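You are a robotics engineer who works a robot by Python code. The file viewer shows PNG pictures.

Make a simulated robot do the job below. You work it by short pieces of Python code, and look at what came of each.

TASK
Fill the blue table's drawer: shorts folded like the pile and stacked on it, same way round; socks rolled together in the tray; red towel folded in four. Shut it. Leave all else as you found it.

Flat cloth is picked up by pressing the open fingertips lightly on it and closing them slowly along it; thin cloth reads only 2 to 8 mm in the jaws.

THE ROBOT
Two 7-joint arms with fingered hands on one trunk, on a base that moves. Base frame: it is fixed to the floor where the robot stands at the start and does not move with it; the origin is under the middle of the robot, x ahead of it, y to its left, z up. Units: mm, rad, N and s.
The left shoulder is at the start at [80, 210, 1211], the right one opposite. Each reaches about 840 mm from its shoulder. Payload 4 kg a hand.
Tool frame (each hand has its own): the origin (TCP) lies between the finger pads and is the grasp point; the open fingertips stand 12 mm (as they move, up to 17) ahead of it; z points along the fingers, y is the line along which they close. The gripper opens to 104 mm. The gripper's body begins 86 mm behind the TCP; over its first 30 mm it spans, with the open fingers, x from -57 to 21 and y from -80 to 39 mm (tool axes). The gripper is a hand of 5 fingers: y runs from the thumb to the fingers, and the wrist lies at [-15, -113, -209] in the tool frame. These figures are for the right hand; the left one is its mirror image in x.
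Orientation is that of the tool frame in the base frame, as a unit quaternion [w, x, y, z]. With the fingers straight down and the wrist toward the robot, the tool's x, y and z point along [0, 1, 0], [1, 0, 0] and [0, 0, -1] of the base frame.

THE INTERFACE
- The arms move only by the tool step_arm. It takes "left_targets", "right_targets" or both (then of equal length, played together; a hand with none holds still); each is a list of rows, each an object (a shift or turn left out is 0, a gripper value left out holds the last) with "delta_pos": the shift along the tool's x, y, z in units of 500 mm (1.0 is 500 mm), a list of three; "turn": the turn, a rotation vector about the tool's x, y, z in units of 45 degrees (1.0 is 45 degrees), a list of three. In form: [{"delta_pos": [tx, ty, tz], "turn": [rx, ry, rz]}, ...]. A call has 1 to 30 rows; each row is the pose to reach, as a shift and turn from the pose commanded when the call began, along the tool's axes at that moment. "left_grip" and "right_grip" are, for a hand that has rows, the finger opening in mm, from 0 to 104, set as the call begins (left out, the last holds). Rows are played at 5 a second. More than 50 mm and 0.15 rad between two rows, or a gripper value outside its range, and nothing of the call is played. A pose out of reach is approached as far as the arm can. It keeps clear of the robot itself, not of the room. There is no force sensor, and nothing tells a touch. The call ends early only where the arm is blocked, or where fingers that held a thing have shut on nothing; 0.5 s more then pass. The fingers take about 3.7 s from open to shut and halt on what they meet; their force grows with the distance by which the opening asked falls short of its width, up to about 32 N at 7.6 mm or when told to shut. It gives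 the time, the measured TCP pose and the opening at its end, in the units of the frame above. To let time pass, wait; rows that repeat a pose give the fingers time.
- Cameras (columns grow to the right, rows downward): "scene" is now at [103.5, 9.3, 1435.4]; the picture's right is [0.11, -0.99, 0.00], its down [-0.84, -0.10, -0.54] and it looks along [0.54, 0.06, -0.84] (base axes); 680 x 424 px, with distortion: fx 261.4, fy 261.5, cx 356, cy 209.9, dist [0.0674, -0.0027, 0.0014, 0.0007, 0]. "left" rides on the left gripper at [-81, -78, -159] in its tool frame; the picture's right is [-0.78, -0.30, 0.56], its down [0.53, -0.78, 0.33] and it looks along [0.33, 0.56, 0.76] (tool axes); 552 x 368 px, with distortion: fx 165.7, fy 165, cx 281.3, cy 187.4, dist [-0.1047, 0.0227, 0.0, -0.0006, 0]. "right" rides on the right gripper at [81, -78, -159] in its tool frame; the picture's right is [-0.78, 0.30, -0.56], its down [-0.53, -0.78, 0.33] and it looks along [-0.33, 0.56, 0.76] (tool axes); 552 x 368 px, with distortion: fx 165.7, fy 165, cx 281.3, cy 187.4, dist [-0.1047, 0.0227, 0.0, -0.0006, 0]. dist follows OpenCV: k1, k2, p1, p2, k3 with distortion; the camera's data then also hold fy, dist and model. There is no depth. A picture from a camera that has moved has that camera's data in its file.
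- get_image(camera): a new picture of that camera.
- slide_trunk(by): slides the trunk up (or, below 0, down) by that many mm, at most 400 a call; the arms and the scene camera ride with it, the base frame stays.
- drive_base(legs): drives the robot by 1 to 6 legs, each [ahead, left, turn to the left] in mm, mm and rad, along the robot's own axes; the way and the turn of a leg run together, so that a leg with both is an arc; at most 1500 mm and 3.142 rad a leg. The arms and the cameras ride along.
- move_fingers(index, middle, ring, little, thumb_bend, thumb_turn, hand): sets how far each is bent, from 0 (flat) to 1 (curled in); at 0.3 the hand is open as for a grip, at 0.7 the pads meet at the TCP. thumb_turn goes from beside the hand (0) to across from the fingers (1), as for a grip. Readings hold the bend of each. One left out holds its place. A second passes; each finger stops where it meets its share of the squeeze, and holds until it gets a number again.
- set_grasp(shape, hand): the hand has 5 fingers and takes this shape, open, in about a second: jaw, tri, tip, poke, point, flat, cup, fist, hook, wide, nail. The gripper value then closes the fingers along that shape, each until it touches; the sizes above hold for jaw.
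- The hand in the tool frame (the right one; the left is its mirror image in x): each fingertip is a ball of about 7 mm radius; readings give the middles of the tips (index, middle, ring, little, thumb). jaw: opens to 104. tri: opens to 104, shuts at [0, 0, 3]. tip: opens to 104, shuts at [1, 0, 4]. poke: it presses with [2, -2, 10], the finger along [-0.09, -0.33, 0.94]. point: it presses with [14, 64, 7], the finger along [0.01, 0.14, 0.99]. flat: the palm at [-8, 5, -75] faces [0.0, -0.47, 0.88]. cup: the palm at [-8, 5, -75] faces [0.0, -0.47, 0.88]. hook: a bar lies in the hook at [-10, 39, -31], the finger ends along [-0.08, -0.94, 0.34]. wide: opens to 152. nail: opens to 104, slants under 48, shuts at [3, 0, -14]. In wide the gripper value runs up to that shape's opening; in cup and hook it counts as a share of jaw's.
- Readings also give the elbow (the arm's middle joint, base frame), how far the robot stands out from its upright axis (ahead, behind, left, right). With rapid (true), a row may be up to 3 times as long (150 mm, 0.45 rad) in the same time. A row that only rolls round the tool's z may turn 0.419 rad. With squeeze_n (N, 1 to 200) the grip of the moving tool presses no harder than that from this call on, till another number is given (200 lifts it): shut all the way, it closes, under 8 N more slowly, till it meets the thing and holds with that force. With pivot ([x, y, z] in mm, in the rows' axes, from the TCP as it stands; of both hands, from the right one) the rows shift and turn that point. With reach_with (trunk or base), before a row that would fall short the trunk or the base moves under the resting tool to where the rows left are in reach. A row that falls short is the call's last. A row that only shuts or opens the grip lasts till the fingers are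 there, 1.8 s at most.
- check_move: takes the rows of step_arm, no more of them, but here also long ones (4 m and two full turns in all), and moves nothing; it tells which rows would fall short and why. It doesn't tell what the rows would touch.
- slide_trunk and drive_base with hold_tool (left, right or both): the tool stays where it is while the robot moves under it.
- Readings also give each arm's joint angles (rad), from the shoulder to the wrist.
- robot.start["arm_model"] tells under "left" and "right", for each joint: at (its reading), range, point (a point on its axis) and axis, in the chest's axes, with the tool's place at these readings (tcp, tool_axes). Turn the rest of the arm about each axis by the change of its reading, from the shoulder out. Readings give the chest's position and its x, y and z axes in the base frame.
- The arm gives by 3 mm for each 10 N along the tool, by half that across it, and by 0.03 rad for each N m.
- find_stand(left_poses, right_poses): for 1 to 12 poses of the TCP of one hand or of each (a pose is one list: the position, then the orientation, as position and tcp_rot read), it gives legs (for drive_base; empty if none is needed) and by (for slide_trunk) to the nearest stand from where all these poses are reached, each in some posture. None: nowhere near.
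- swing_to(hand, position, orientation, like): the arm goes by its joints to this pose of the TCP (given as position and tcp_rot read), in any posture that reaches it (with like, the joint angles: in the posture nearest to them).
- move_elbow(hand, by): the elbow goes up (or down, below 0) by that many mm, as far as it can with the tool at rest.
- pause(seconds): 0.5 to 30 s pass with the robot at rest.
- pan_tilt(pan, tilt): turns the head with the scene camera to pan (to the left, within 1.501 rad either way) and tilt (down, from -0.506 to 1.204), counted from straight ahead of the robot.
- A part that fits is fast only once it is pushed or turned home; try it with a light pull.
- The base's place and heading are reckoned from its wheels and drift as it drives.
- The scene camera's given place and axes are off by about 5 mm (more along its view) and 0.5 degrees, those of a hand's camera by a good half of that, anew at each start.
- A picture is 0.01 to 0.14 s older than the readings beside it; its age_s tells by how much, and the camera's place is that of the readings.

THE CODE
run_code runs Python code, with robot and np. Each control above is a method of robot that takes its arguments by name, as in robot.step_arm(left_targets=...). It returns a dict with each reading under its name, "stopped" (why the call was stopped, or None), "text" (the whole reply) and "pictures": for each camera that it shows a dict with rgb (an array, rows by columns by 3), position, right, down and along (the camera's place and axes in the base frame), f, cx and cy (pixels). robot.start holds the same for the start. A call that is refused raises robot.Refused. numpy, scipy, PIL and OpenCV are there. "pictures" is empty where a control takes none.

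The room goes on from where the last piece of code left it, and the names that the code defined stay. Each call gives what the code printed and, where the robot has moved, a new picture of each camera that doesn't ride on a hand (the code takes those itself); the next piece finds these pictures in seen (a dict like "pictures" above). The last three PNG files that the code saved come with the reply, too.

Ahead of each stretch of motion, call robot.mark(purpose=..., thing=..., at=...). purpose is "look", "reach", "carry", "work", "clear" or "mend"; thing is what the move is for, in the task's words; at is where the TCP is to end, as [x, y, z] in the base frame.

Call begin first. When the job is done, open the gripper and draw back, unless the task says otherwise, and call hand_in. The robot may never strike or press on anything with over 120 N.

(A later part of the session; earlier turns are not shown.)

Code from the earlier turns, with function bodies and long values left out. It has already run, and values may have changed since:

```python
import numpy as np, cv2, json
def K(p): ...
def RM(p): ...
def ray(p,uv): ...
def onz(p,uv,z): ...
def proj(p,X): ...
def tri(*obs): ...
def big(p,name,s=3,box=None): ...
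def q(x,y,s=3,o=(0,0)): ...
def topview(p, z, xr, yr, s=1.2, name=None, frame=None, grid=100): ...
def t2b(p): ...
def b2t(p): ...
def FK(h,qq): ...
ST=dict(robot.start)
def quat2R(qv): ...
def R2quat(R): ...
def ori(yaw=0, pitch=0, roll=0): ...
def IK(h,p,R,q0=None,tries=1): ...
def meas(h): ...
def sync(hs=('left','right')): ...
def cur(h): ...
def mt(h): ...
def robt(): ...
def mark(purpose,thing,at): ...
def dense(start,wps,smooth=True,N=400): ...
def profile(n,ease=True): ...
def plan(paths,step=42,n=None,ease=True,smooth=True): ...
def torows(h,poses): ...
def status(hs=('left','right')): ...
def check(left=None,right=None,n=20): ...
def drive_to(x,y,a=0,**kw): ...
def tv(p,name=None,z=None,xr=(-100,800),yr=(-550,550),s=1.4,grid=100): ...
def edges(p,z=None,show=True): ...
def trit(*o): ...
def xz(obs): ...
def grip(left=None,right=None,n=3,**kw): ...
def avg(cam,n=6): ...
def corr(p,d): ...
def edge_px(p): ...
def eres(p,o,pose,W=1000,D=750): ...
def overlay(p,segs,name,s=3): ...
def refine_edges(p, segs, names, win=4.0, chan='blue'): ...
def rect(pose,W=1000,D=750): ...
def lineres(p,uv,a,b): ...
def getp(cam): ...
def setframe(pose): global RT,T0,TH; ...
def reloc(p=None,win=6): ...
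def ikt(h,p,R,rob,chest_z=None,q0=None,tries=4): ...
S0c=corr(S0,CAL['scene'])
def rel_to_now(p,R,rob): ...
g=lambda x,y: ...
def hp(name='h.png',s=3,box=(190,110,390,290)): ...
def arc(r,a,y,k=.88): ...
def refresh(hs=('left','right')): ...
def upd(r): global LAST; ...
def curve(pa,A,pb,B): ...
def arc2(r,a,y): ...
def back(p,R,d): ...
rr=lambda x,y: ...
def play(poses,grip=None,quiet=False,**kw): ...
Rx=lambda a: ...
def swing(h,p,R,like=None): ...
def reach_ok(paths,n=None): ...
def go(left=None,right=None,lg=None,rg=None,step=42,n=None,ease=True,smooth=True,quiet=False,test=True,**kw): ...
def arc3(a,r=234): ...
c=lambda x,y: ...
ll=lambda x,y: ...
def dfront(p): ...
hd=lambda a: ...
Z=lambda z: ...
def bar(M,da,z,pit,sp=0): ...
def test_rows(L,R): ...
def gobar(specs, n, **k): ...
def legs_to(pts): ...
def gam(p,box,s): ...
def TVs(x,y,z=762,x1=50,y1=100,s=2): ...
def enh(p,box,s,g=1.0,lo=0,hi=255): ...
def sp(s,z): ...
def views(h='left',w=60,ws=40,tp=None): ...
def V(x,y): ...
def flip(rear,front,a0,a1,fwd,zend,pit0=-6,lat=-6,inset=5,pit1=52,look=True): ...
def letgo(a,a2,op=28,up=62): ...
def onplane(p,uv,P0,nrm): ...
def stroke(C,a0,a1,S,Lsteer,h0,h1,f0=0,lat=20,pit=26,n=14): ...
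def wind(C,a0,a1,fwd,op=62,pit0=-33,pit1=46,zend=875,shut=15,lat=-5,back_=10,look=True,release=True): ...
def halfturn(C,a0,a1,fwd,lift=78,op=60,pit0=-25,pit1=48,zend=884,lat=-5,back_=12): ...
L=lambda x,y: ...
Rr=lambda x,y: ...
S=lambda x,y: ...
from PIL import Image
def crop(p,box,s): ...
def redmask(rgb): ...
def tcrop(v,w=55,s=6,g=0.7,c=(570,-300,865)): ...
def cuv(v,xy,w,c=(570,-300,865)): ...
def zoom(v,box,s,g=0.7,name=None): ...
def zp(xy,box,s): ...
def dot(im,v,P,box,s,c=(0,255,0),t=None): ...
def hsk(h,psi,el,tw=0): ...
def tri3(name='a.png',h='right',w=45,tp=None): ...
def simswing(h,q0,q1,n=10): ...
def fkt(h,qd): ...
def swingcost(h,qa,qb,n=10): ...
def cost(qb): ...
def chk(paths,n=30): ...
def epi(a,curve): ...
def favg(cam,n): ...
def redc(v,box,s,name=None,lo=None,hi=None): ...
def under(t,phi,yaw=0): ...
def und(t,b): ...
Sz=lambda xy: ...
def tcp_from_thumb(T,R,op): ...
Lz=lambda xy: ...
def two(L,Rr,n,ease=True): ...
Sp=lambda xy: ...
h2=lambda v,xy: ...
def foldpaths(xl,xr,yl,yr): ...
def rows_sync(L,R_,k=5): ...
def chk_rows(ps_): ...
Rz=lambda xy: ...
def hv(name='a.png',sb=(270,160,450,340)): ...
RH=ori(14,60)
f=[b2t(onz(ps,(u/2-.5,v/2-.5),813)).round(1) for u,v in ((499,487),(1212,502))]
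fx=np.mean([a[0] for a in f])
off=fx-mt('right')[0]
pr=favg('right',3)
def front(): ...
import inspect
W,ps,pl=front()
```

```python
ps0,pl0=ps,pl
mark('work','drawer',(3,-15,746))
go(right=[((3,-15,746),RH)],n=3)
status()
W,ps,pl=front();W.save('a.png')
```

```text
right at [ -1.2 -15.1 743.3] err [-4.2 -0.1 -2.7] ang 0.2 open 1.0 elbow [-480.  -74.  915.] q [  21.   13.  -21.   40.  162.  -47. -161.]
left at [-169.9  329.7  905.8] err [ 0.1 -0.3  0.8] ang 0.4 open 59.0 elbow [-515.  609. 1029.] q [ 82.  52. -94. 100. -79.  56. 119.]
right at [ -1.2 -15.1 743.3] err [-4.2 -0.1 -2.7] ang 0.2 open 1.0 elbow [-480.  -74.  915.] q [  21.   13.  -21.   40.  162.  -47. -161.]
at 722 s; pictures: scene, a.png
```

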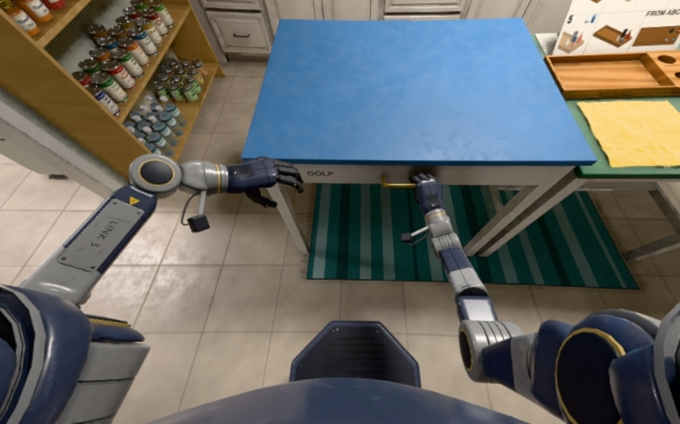

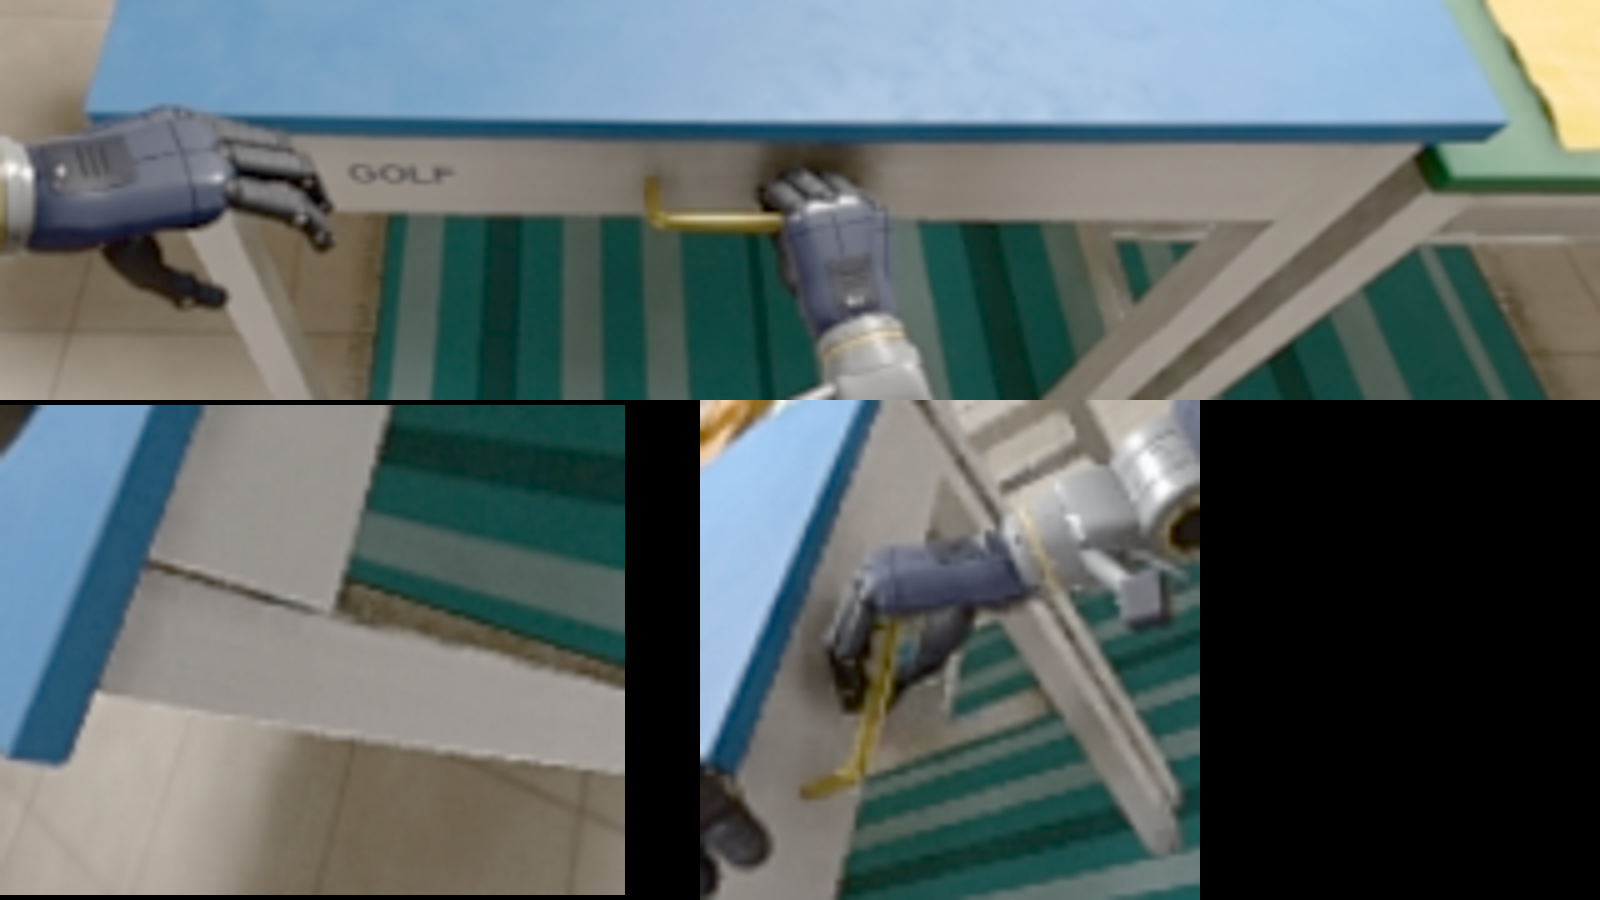

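```python
ps1,pl1=ps,pl
mark('work','drawer',(8,-15,746))
go(right=[((8,-15,746),RH)],n=3)
W,ps,pl=front();W.save('a.png')
```

```text
right at [  4.2 -15.  743.2] err [-3.8 -0.  -2.8] ang 0.2 open 1.0 elbow [-473.  -68.  916.] q [  16.   14.  -13.   39.  159.  -48. -160.]
at 723 s; pictures: scene, a.png
```

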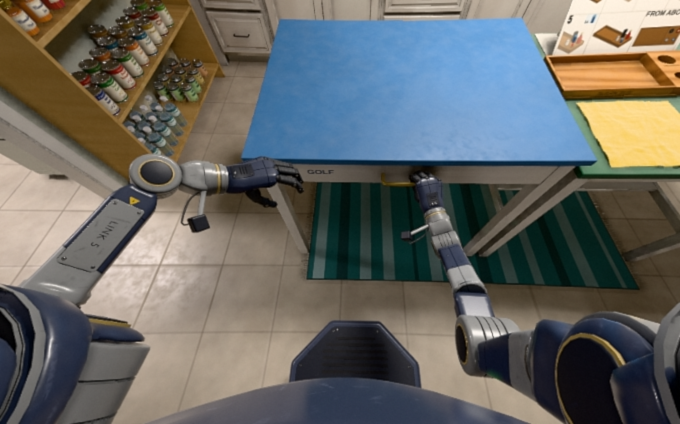

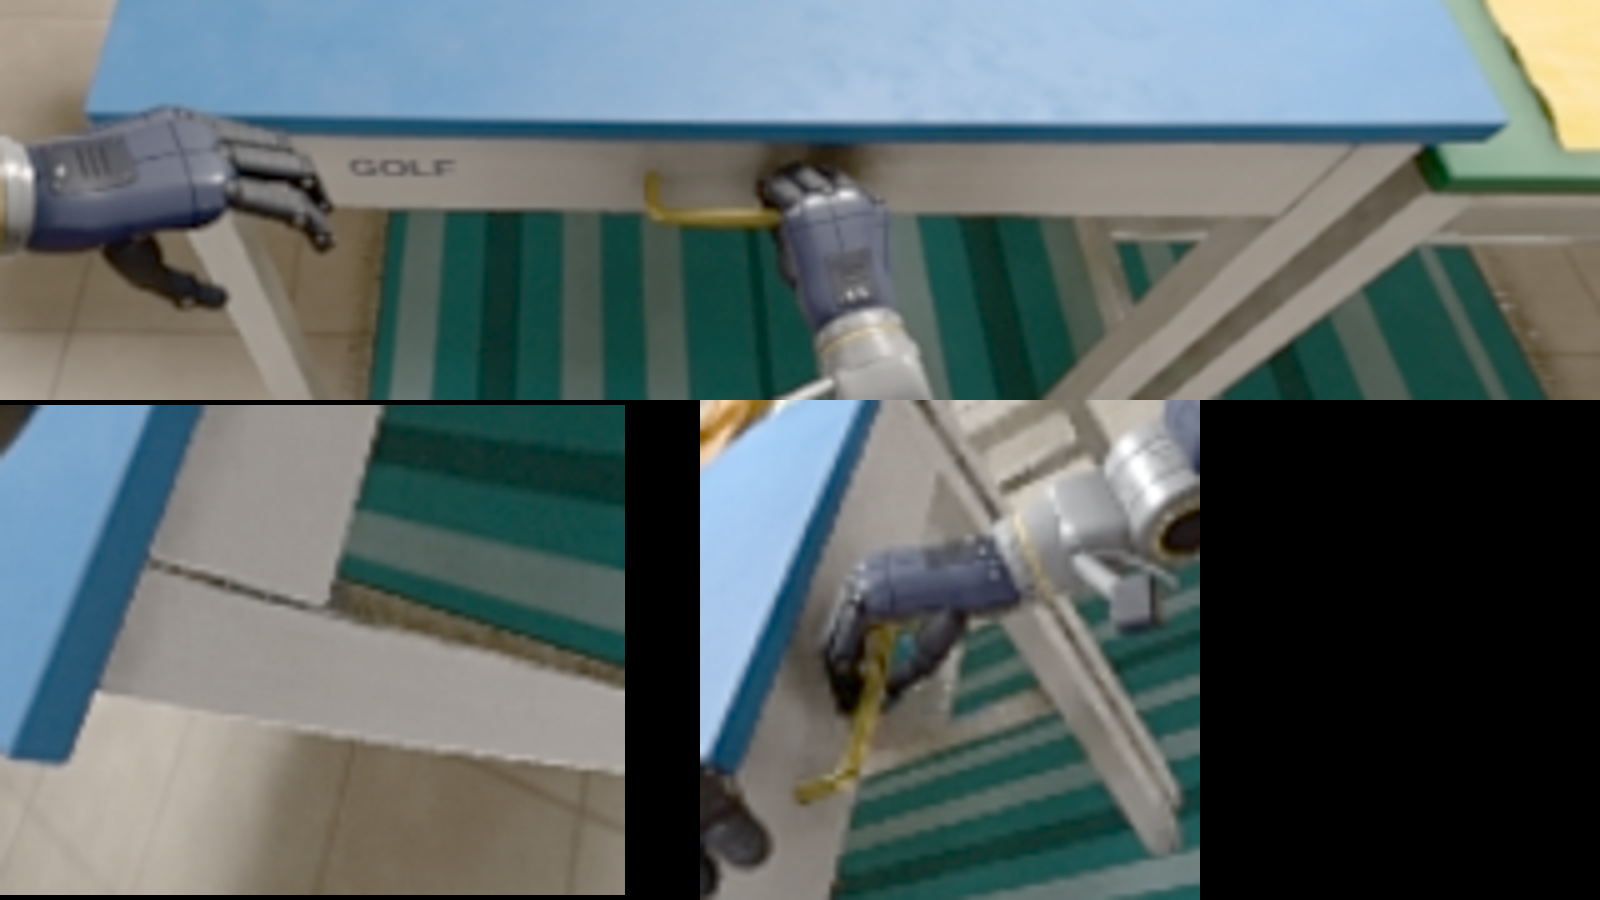

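```python
ps2,pl2=ps,pl
from PIL import Image
p0=robot.start['pictures']
print(p0.keys())
s0=p0['scene']
print(s0['position'])
Image.fromarray(s0['rgb']).resize((1360,848),Image.LANCZOS).save('b.png')
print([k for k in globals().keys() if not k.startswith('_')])
```

```text
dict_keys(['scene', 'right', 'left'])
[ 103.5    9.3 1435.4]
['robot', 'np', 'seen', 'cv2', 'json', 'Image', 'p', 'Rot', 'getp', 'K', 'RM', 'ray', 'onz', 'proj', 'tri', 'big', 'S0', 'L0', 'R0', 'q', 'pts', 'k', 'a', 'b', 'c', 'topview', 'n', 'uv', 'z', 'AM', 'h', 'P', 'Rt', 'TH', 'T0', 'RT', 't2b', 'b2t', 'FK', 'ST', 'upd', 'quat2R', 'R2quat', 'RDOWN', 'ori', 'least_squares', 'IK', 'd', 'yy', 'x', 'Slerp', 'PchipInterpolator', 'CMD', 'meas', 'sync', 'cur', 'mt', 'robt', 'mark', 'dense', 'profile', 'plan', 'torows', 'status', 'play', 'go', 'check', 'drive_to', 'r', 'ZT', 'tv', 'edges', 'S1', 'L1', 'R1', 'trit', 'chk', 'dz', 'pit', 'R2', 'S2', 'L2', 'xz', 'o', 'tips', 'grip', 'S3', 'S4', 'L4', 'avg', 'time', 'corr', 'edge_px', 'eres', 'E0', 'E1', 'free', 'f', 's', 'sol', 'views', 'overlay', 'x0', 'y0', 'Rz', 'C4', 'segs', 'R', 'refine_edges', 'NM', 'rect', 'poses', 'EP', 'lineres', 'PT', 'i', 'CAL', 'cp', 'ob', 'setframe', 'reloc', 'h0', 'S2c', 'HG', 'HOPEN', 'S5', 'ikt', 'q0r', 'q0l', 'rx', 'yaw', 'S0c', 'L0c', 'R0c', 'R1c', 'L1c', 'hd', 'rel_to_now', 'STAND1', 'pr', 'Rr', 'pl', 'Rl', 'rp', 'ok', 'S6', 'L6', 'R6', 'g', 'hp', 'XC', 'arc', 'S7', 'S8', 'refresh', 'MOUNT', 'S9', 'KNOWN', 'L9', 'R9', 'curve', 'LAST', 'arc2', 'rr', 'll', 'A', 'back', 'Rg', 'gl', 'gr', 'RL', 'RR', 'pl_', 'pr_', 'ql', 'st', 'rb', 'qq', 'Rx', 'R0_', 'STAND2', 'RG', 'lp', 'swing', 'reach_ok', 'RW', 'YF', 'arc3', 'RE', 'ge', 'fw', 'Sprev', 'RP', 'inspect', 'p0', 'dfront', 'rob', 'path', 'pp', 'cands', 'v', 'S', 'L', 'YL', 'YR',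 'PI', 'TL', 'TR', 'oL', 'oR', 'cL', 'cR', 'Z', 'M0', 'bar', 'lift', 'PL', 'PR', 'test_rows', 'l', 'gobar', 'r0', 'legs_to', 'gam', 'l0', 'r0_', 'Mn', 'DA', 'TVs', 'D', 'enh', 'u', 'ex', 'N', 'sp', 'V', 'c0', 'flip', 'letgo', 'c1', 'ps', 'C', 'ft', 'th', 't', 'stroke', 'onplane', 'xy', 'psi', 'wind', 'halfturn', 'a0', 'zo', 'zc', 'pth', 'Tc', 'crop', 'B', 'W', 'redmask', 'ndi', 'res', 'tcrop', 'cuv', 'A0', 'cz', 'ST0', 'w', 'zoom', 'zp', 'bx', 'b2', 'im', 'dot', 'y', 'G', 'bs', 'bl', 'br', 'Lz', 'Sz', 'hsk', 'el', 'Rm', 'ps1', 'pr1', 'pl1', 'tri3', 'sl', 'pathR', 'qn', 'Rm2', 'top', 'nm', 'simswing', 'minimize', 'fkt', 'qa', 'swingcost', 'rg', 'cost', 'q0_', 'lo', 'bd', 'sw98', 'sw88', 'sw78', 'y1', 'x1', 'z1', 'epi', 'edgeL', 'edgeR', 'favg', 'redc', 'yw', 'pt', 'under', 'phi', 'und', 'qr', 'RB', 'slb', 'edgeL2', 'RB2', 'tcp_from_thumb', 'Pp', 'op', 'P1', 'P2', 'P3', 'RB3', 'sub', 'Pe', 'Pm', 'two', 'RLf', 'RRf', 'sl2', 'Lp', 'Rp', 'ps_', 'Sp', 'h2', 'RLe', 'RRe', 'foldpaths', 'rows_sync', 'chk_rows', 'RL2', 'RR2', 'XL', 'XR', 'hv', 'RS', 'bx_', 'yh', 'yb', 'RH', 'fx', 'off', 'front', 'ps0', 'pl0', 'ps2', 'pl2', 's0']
at 723 s; pictures: b.png
```

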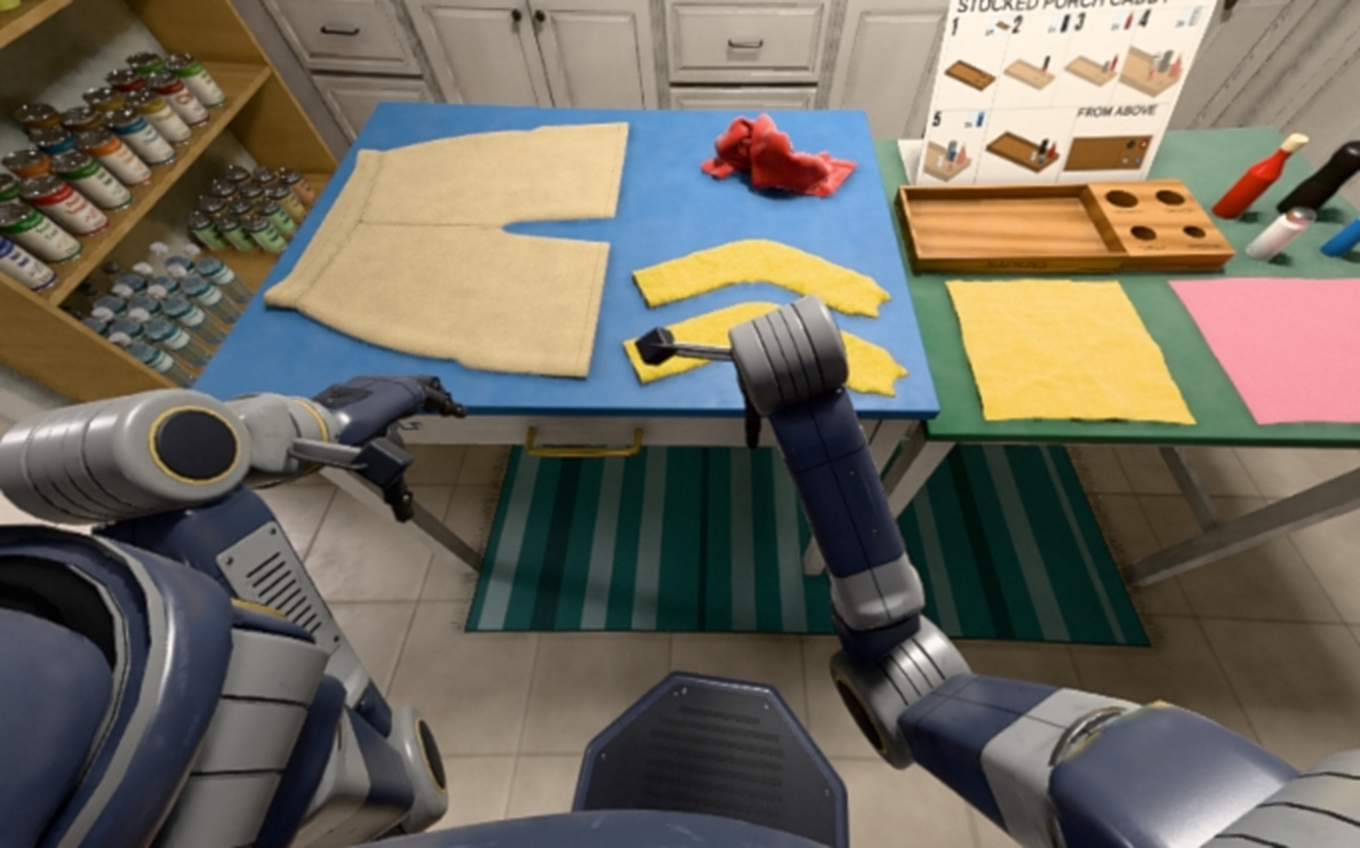

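```python
def prof(p,u,v0,v1,du=3):
    im=p['rgb'].astype(float)
    seg=im[v0:v1,u-du:u+du+1].mean(1)
    return seg
import types
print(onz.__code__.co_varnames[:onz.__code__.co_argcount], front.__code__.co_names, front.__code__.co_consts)
for nm_,p_,u_,v0_,v1_ in [('start',S0c,292,200,235),('now',ps,396,155,192)]:
    seg=prof(p_,u_,v0_,v1_)
    print(nm_)
    for i_,c_ in enumerate(seg): print(v0_+i_,c_.round())
```

```text
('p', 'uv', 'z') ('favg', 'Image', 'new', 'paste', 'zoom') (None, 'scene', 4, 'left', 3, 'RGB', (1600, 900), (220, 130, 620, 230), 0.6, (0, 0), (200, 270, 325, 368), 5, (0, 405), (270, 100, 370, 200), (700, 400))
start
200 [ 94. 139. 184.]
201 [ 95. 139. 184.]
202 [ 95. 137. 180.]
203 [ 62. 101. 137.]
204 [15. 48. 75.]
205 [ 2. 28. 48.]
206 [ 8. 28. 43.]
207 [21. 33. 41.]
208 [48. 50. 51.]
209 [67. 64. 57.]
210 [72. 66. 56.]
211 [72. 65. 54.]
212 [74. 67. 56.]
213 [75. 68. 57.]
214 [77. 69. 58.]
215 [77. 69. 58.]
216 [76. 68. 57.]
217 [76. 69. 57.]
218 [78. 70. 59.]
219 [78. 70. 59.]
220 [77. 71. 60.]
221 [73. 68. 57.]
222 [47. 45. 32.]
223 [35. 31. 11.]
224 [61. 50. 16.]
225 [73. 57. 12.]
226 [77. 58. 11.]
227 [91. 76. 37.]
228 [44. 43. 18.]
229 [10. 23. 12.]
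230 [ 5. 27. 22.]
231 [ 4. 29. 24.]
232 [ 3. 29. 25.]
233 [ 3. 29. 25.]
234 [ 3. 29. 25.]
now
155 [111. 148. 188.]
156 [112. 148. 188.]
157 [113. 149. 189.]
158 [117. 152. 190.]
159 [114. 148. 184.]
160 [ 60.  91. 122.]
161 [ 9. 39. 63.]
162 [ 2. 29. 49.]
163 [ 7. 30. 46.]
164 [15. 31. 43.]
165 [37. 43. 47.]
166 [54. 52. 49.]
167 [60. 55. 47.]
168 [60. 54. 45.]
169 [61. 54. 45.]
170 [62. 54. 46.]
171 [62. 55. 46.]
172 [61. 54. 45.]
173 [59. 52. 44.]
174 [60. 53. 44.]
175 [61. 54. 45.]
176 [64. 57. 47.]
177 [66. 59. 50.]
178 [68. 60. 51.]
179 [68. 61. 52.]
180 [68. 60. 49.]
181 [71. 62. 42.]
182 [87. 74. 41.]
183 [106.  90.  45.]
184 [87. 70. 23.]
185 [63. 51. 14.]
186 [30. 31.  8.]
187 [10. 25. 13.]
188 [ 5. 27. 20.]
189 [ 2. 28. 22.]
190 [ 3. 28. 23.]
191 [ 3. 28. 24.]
at 723 s; pictures: none, as the robot has not moved
```

```python
def tb(p,uv,z):
    return onz(p,uv,z)
print('start edge',tb(S0c,(292,202.9),842),'bar',tb(S0c,(292,225.6),758),'front bottom',tb(S0c,(292,221.9),700))
print('now edge',tb(ps,(396,159.9),842),'bar',tb(ps,(396,183.8),758),'front bottom',tb(ps,(360,182),700))
print(S0c['position'],ps['position'])
def sub_edge(p,u,v0,v1,du=4):
    seg=p['rgb'].astype(float)[v0:v1,u-du:u+du+1].mean(1)
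    r=seg[:,0]; 
    mid=(r[0]+r[-1])/2
    for i in range(len(r)-1):
        if (r[i]-mid)*(r[i+1]-mid)<=0: return v0+i+(mid-r[i])/(r[i+1]-r[i])
for p_,n_ in [(ps0,'0'),(ps1,'1'),(ps2,'2')]:
    e=sub_edge(p_,360,177,190); print(n_,e,tb(p_,(360,e),700))
e=sub_edge(S0c,345,217,228); print('start',e,tb(S0c,(345,e),700), tb(S0c,(345,sub_edge(S0c,345,200,206)),842))
```

```text
start edge [481.6 228.2 842. ] bar [456. 239. 758.] front bottom [499.2 262.5 700. ]
now edge [470.  302.5 842. ] bar [446.8 289.1 758. ] front bottom [476.9 407.4 700. ]
[ 106.5    5.9 1435.9] [ -44.7  336.5 1432.8]
0 184.6981627296588 [465.6 405.6 700. ]
1 183.16666666666666 [472.  406.4 700. ]
2 181.87859424920129 [477.4 407.4 700. ]
start 222.37396121883657 [518.6  92.6 700. ] [496.9  84.4 842. ]
at 723 s; pictures: none, as the robot has not moved
```

```python
mark('work','drawer',(12,-15,746))
go(right=[((12,-15,746),RH)],n=2)
W,ps,pl=front();W.save('a.png')
e=sub_edge(ps,360,176,190); print(e,tb(ps,(360,e),700))
```

```text
right at [  5.6 -15.  743.2] err [-6.4  0.  -2.8] ang 0.2 open 1.0 elbow [-472.  -63.  916.] q [  12.   14.   -8.   38.  156.  -48. -159.]
181.66172506738545 [478.1 407.6 700. ]
at 724 s; pictures: scene, a.png
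```

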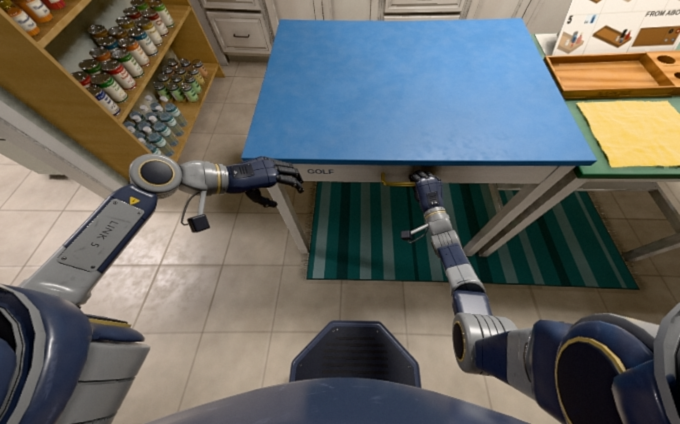

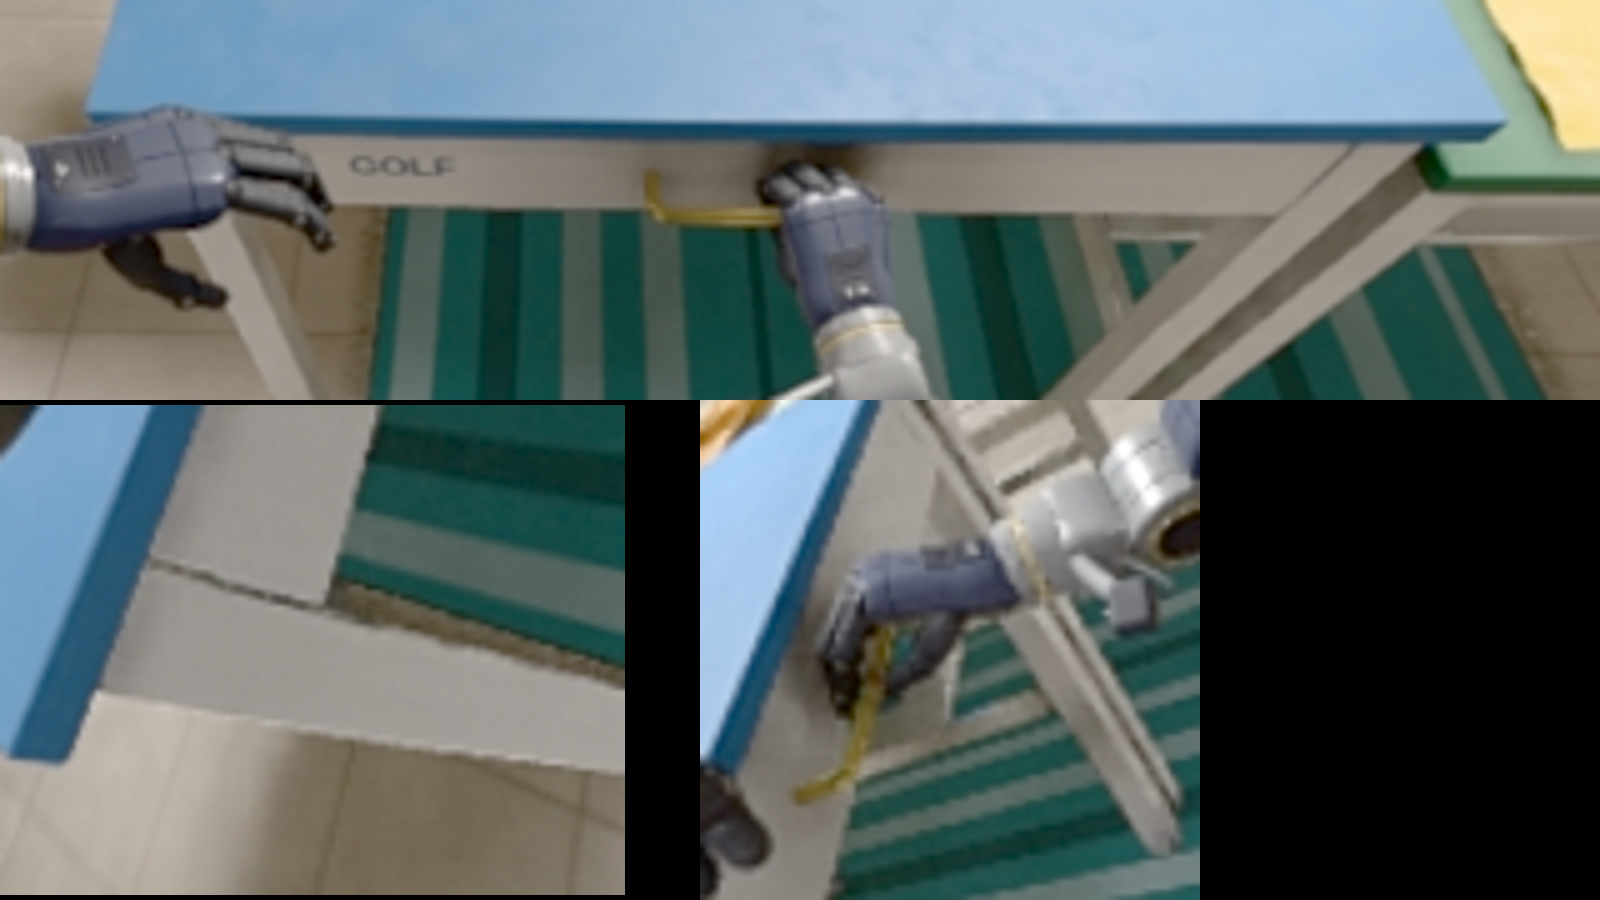

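```python
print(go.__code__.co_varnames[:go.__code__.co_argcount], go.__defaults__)
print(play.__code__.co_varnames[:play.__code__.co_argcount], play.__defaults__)
out=[((-11,-15,753),RH),((-45,-15,773),RH),((-110,-30,812),ori(14,55)),((-160,-60,850),ori(14,48))]
print(chk({'right':out}))
```

```text
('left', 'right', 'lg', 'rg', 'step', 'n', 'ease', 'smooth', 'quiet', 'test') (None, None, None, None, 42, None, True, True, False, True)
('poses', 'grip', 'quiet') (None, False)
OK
at 724 s; pictures: scene
```

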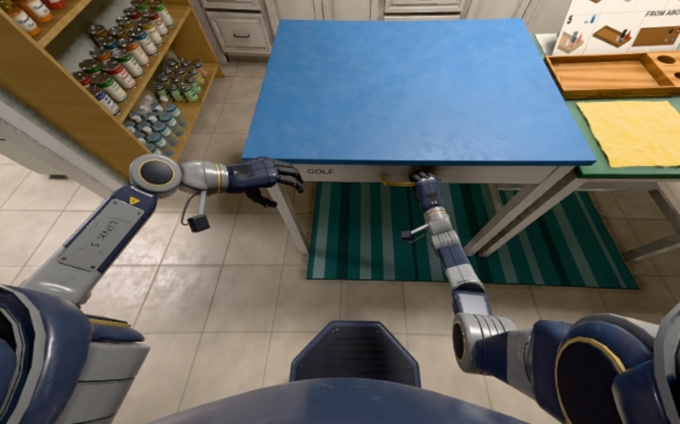

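```python
mark('clear','drawer',(-160,-60,850))
go(right=[((-7,-15,750),RH)],rg=46,n=8)
W,ps,pl=front();W.save('a.png')
e=sub_edge(ps,360,176,190); print(e,tb(ps,(360,e),700))
```

```text
right at [-13.2 -15.2 747.4] err [-6.2 -0.2 -2.6] ang 0.4 open 47.5 elbow [-494.  -50.  911.] q [   4.   10.    5.   45.  149.  -47. -156.]
181.58764367816093 [478.  407.7 700. ]
at 726 s; pictures: scene, a.png
```

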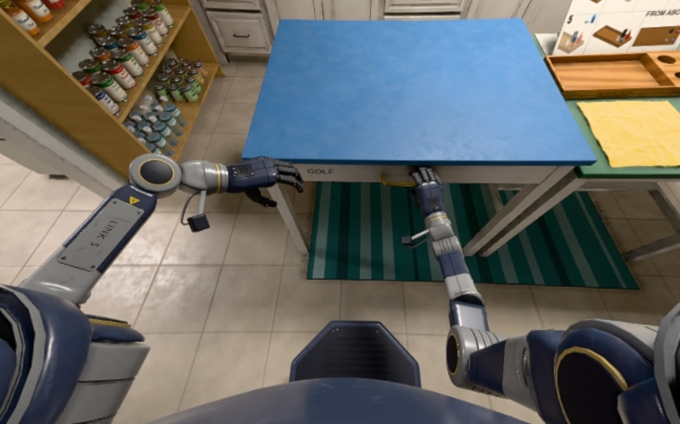

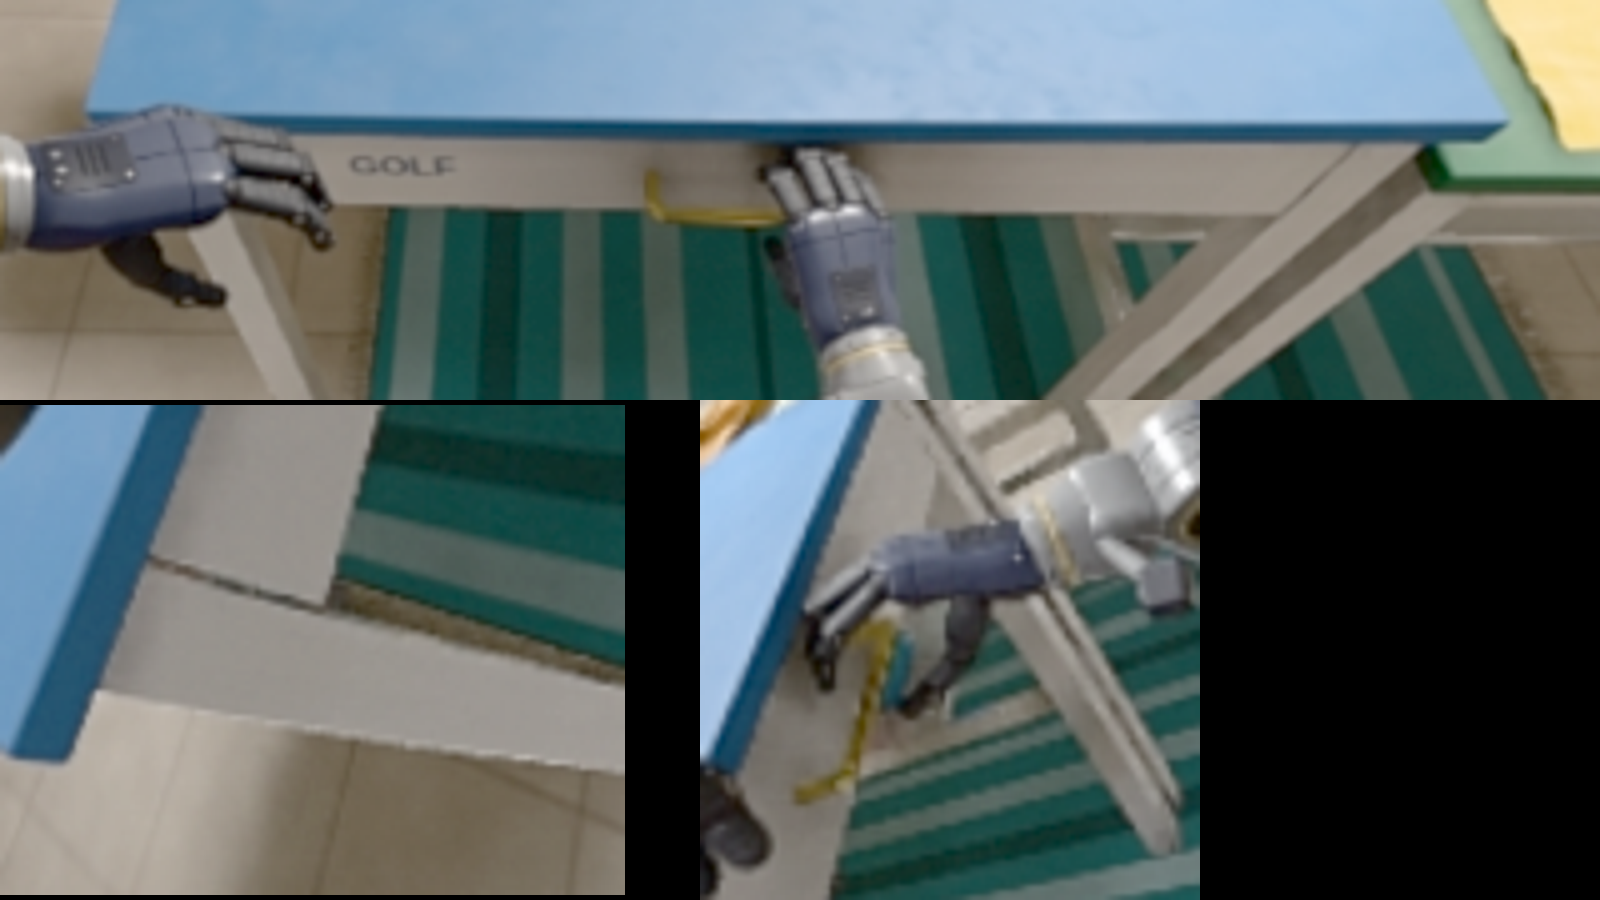

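```python
go(right=[((-45,-15,772),RH),((-110,-30,812),ori(14,55)),((-160,-60,850),ori(14,48))],step=30)
W,ps,pl=front();W.save('a.png')
e=sub_edge(ps,360,176,190); print(e,tb(ps,(360,e),700))
status()
```

```text
right at [-160.5  -60.5  850.3] err [-0.5 -0.5  0.3] ang 0.2 open 46.0 elbow [-671.  -62.  949.] q [  -8.  -26.   22.  102.  112.  -29. -106.]
181.70126582278482 [478.1 407.7 700. ]
left at [-169.9  330.   905.8] err [0.1 0.  0.8] ang 0.4 open 59.0 elbow [-515.  609. 1029.] q [ 82.  52. -94. 100. -79.  56. 119.]
right at [-160.5  -60.5  850.3] err [-0.5 -0.5  0.3] ang 0.2 open 46.0 elbow [-671.  -62.  949.] q [  -8.  -26.   22.  102.  112.  -29. -106.]
at 728 s; pictures: scene, a.png
```

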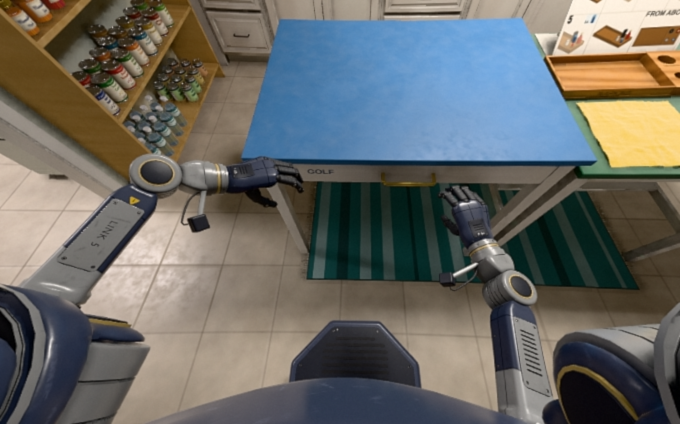

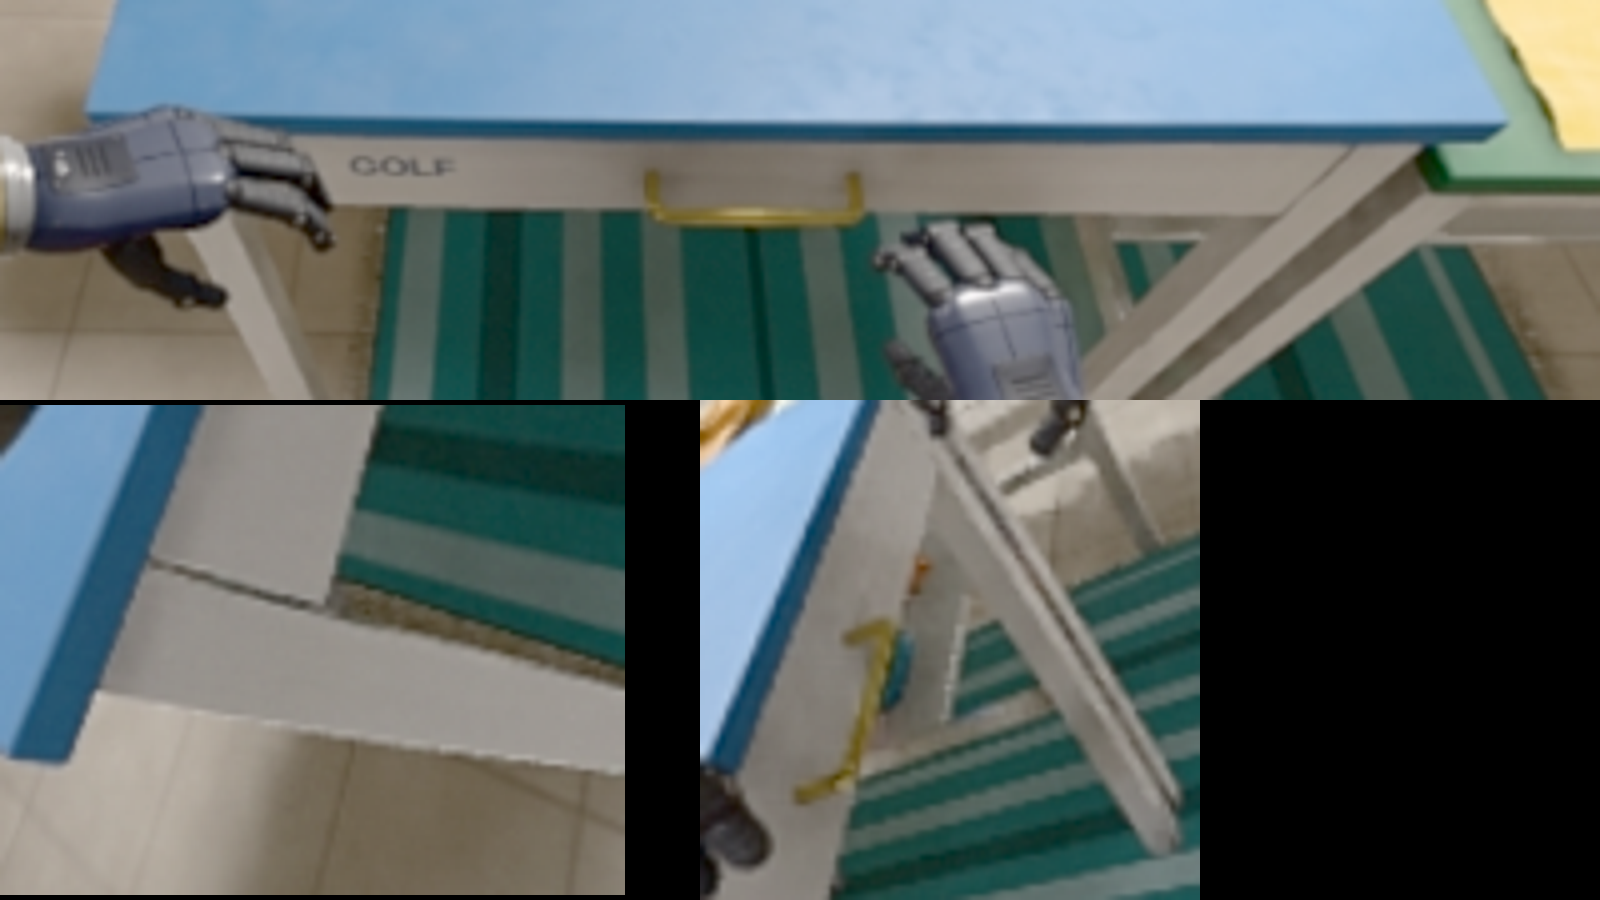

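```python
pr_=favg('right',4); pl_=favg('left',4)
big(pr_,'a.png',2.5); big(pl_,'b.png',2.5)
L0_=robot.start['pictures']['left']; R0__=robot.start['pictures']['right']
Wd=Image.new('RGB',(1104,1472))
Wd.paste(Image.fromarray(L0_['rgb']).resize((1104,736),Image.LANCZOS),(0,0))
Wd.paste(Image.fromarray(R0__['rgb']).resize((1104,736),Image.LANCZOS),(0,736))
Wd.save('c.png')
```

```text
at 728 s; pictures: a.png, b.png, c.png
```

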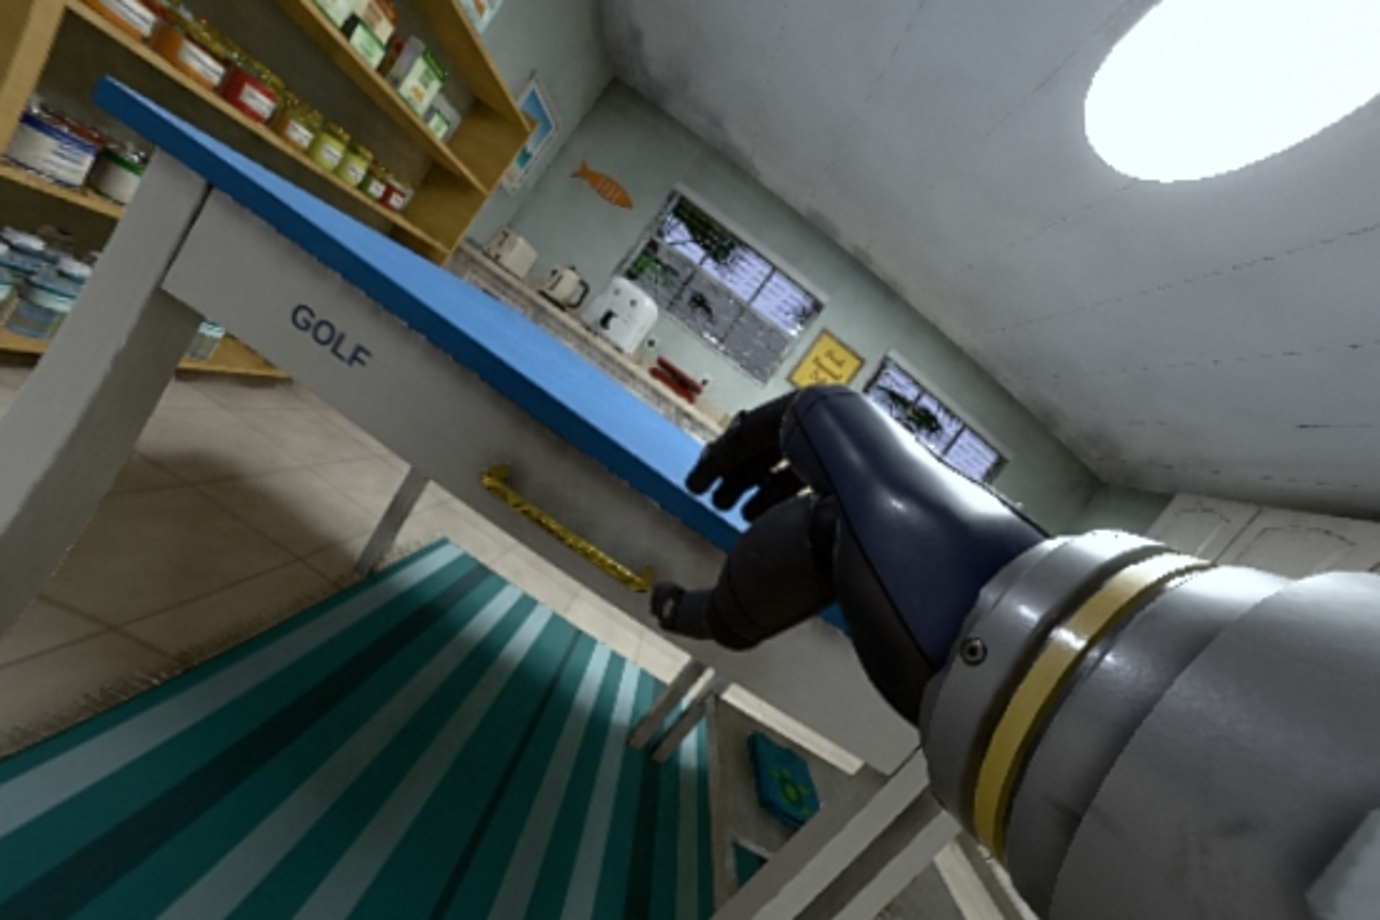

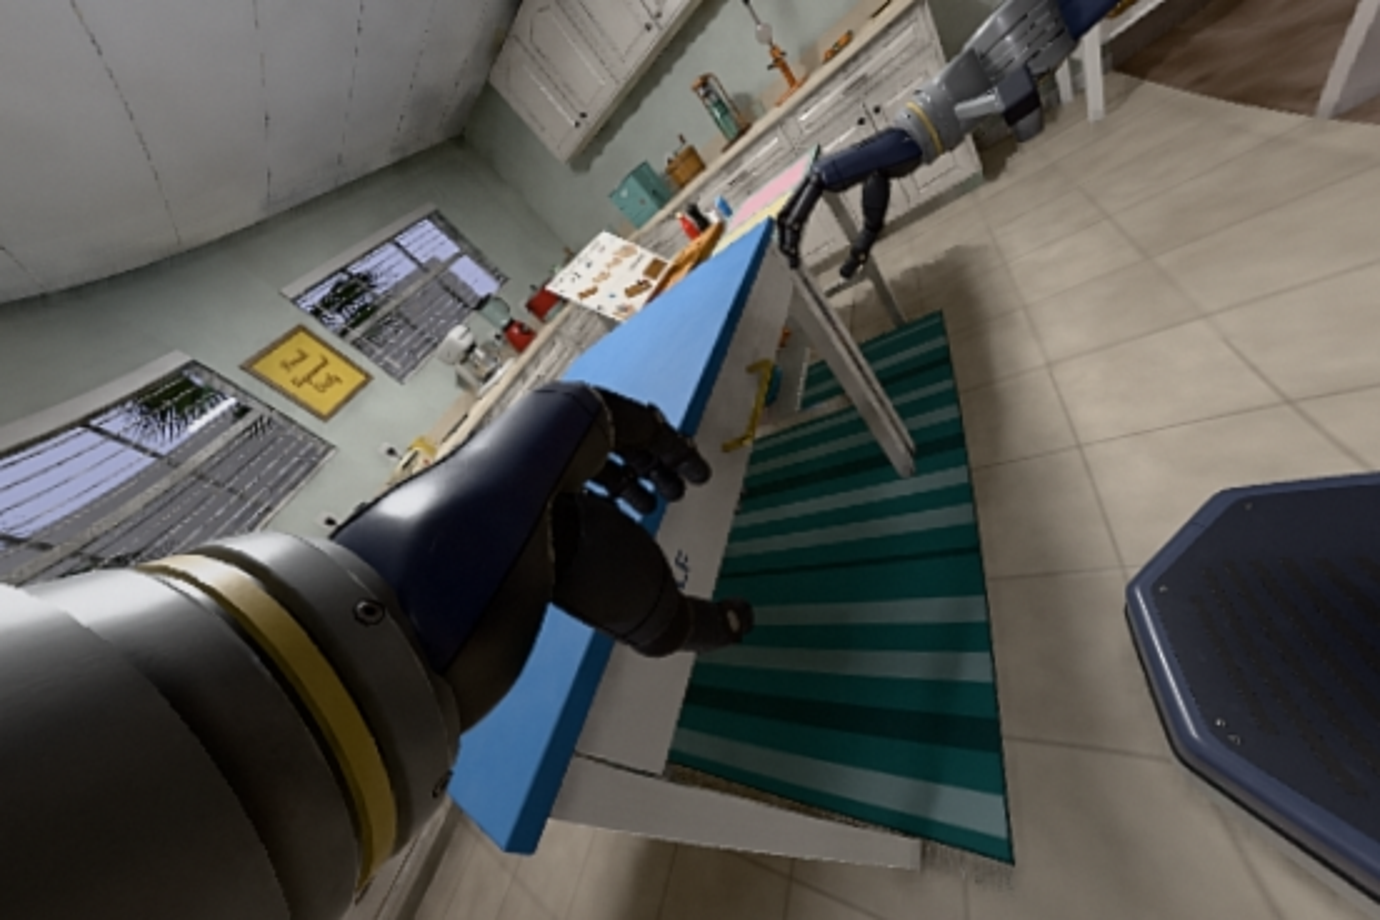

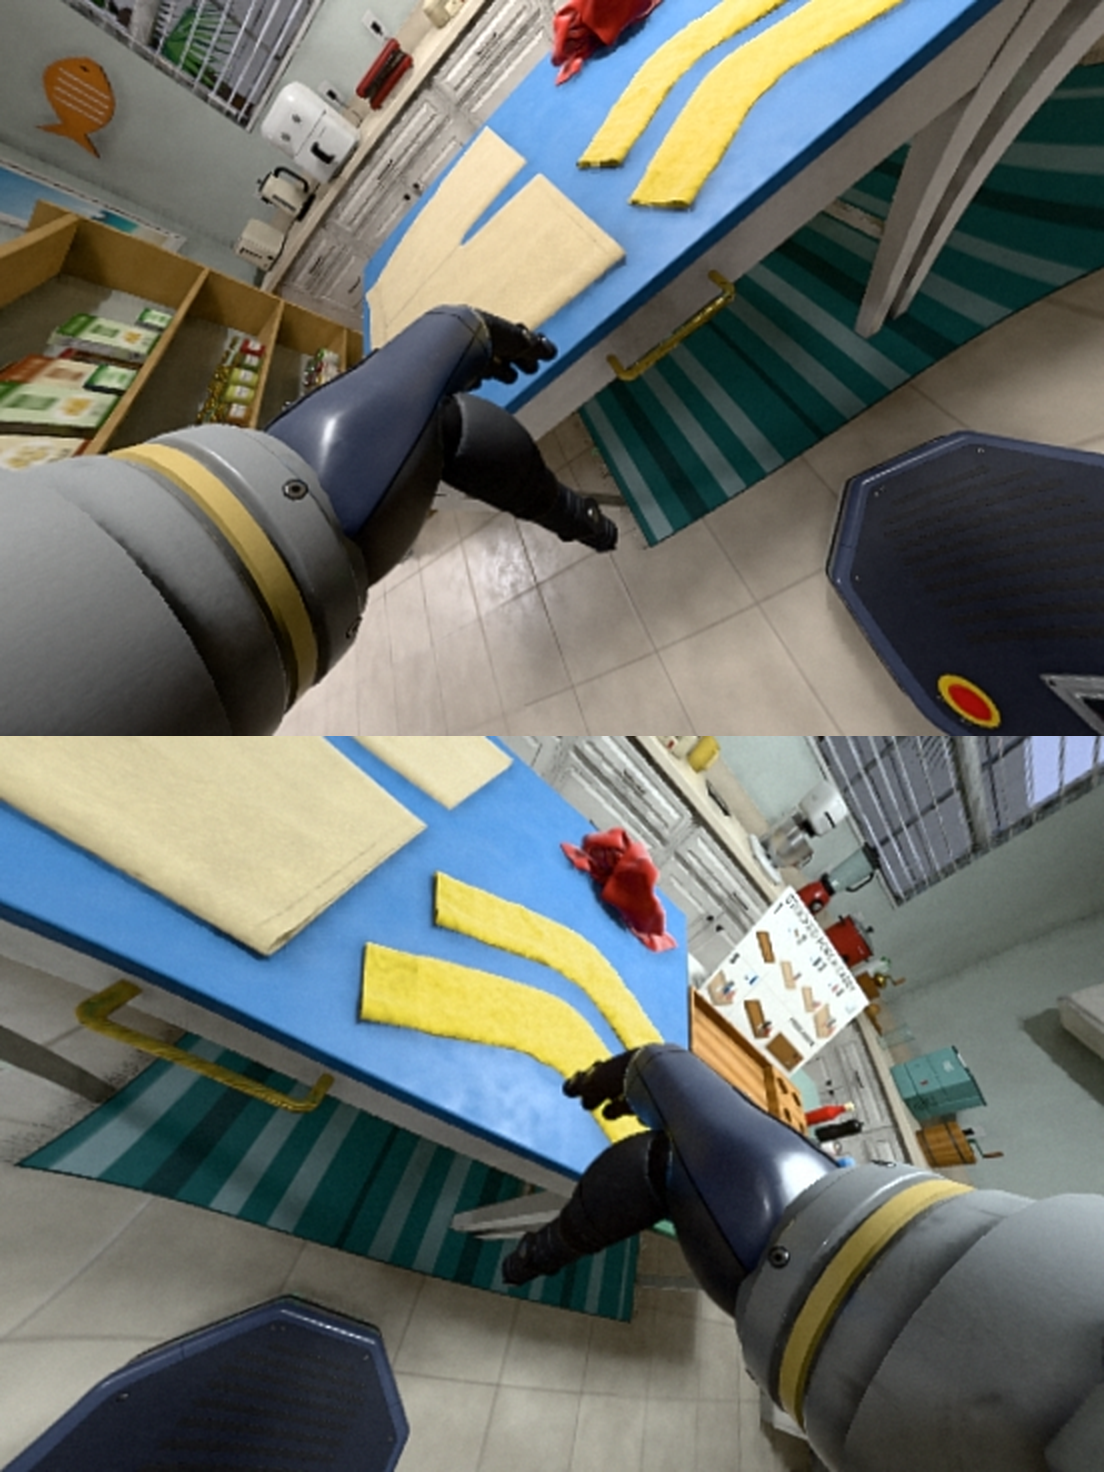

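Request:
hand_in()

```text
Handed in.
```

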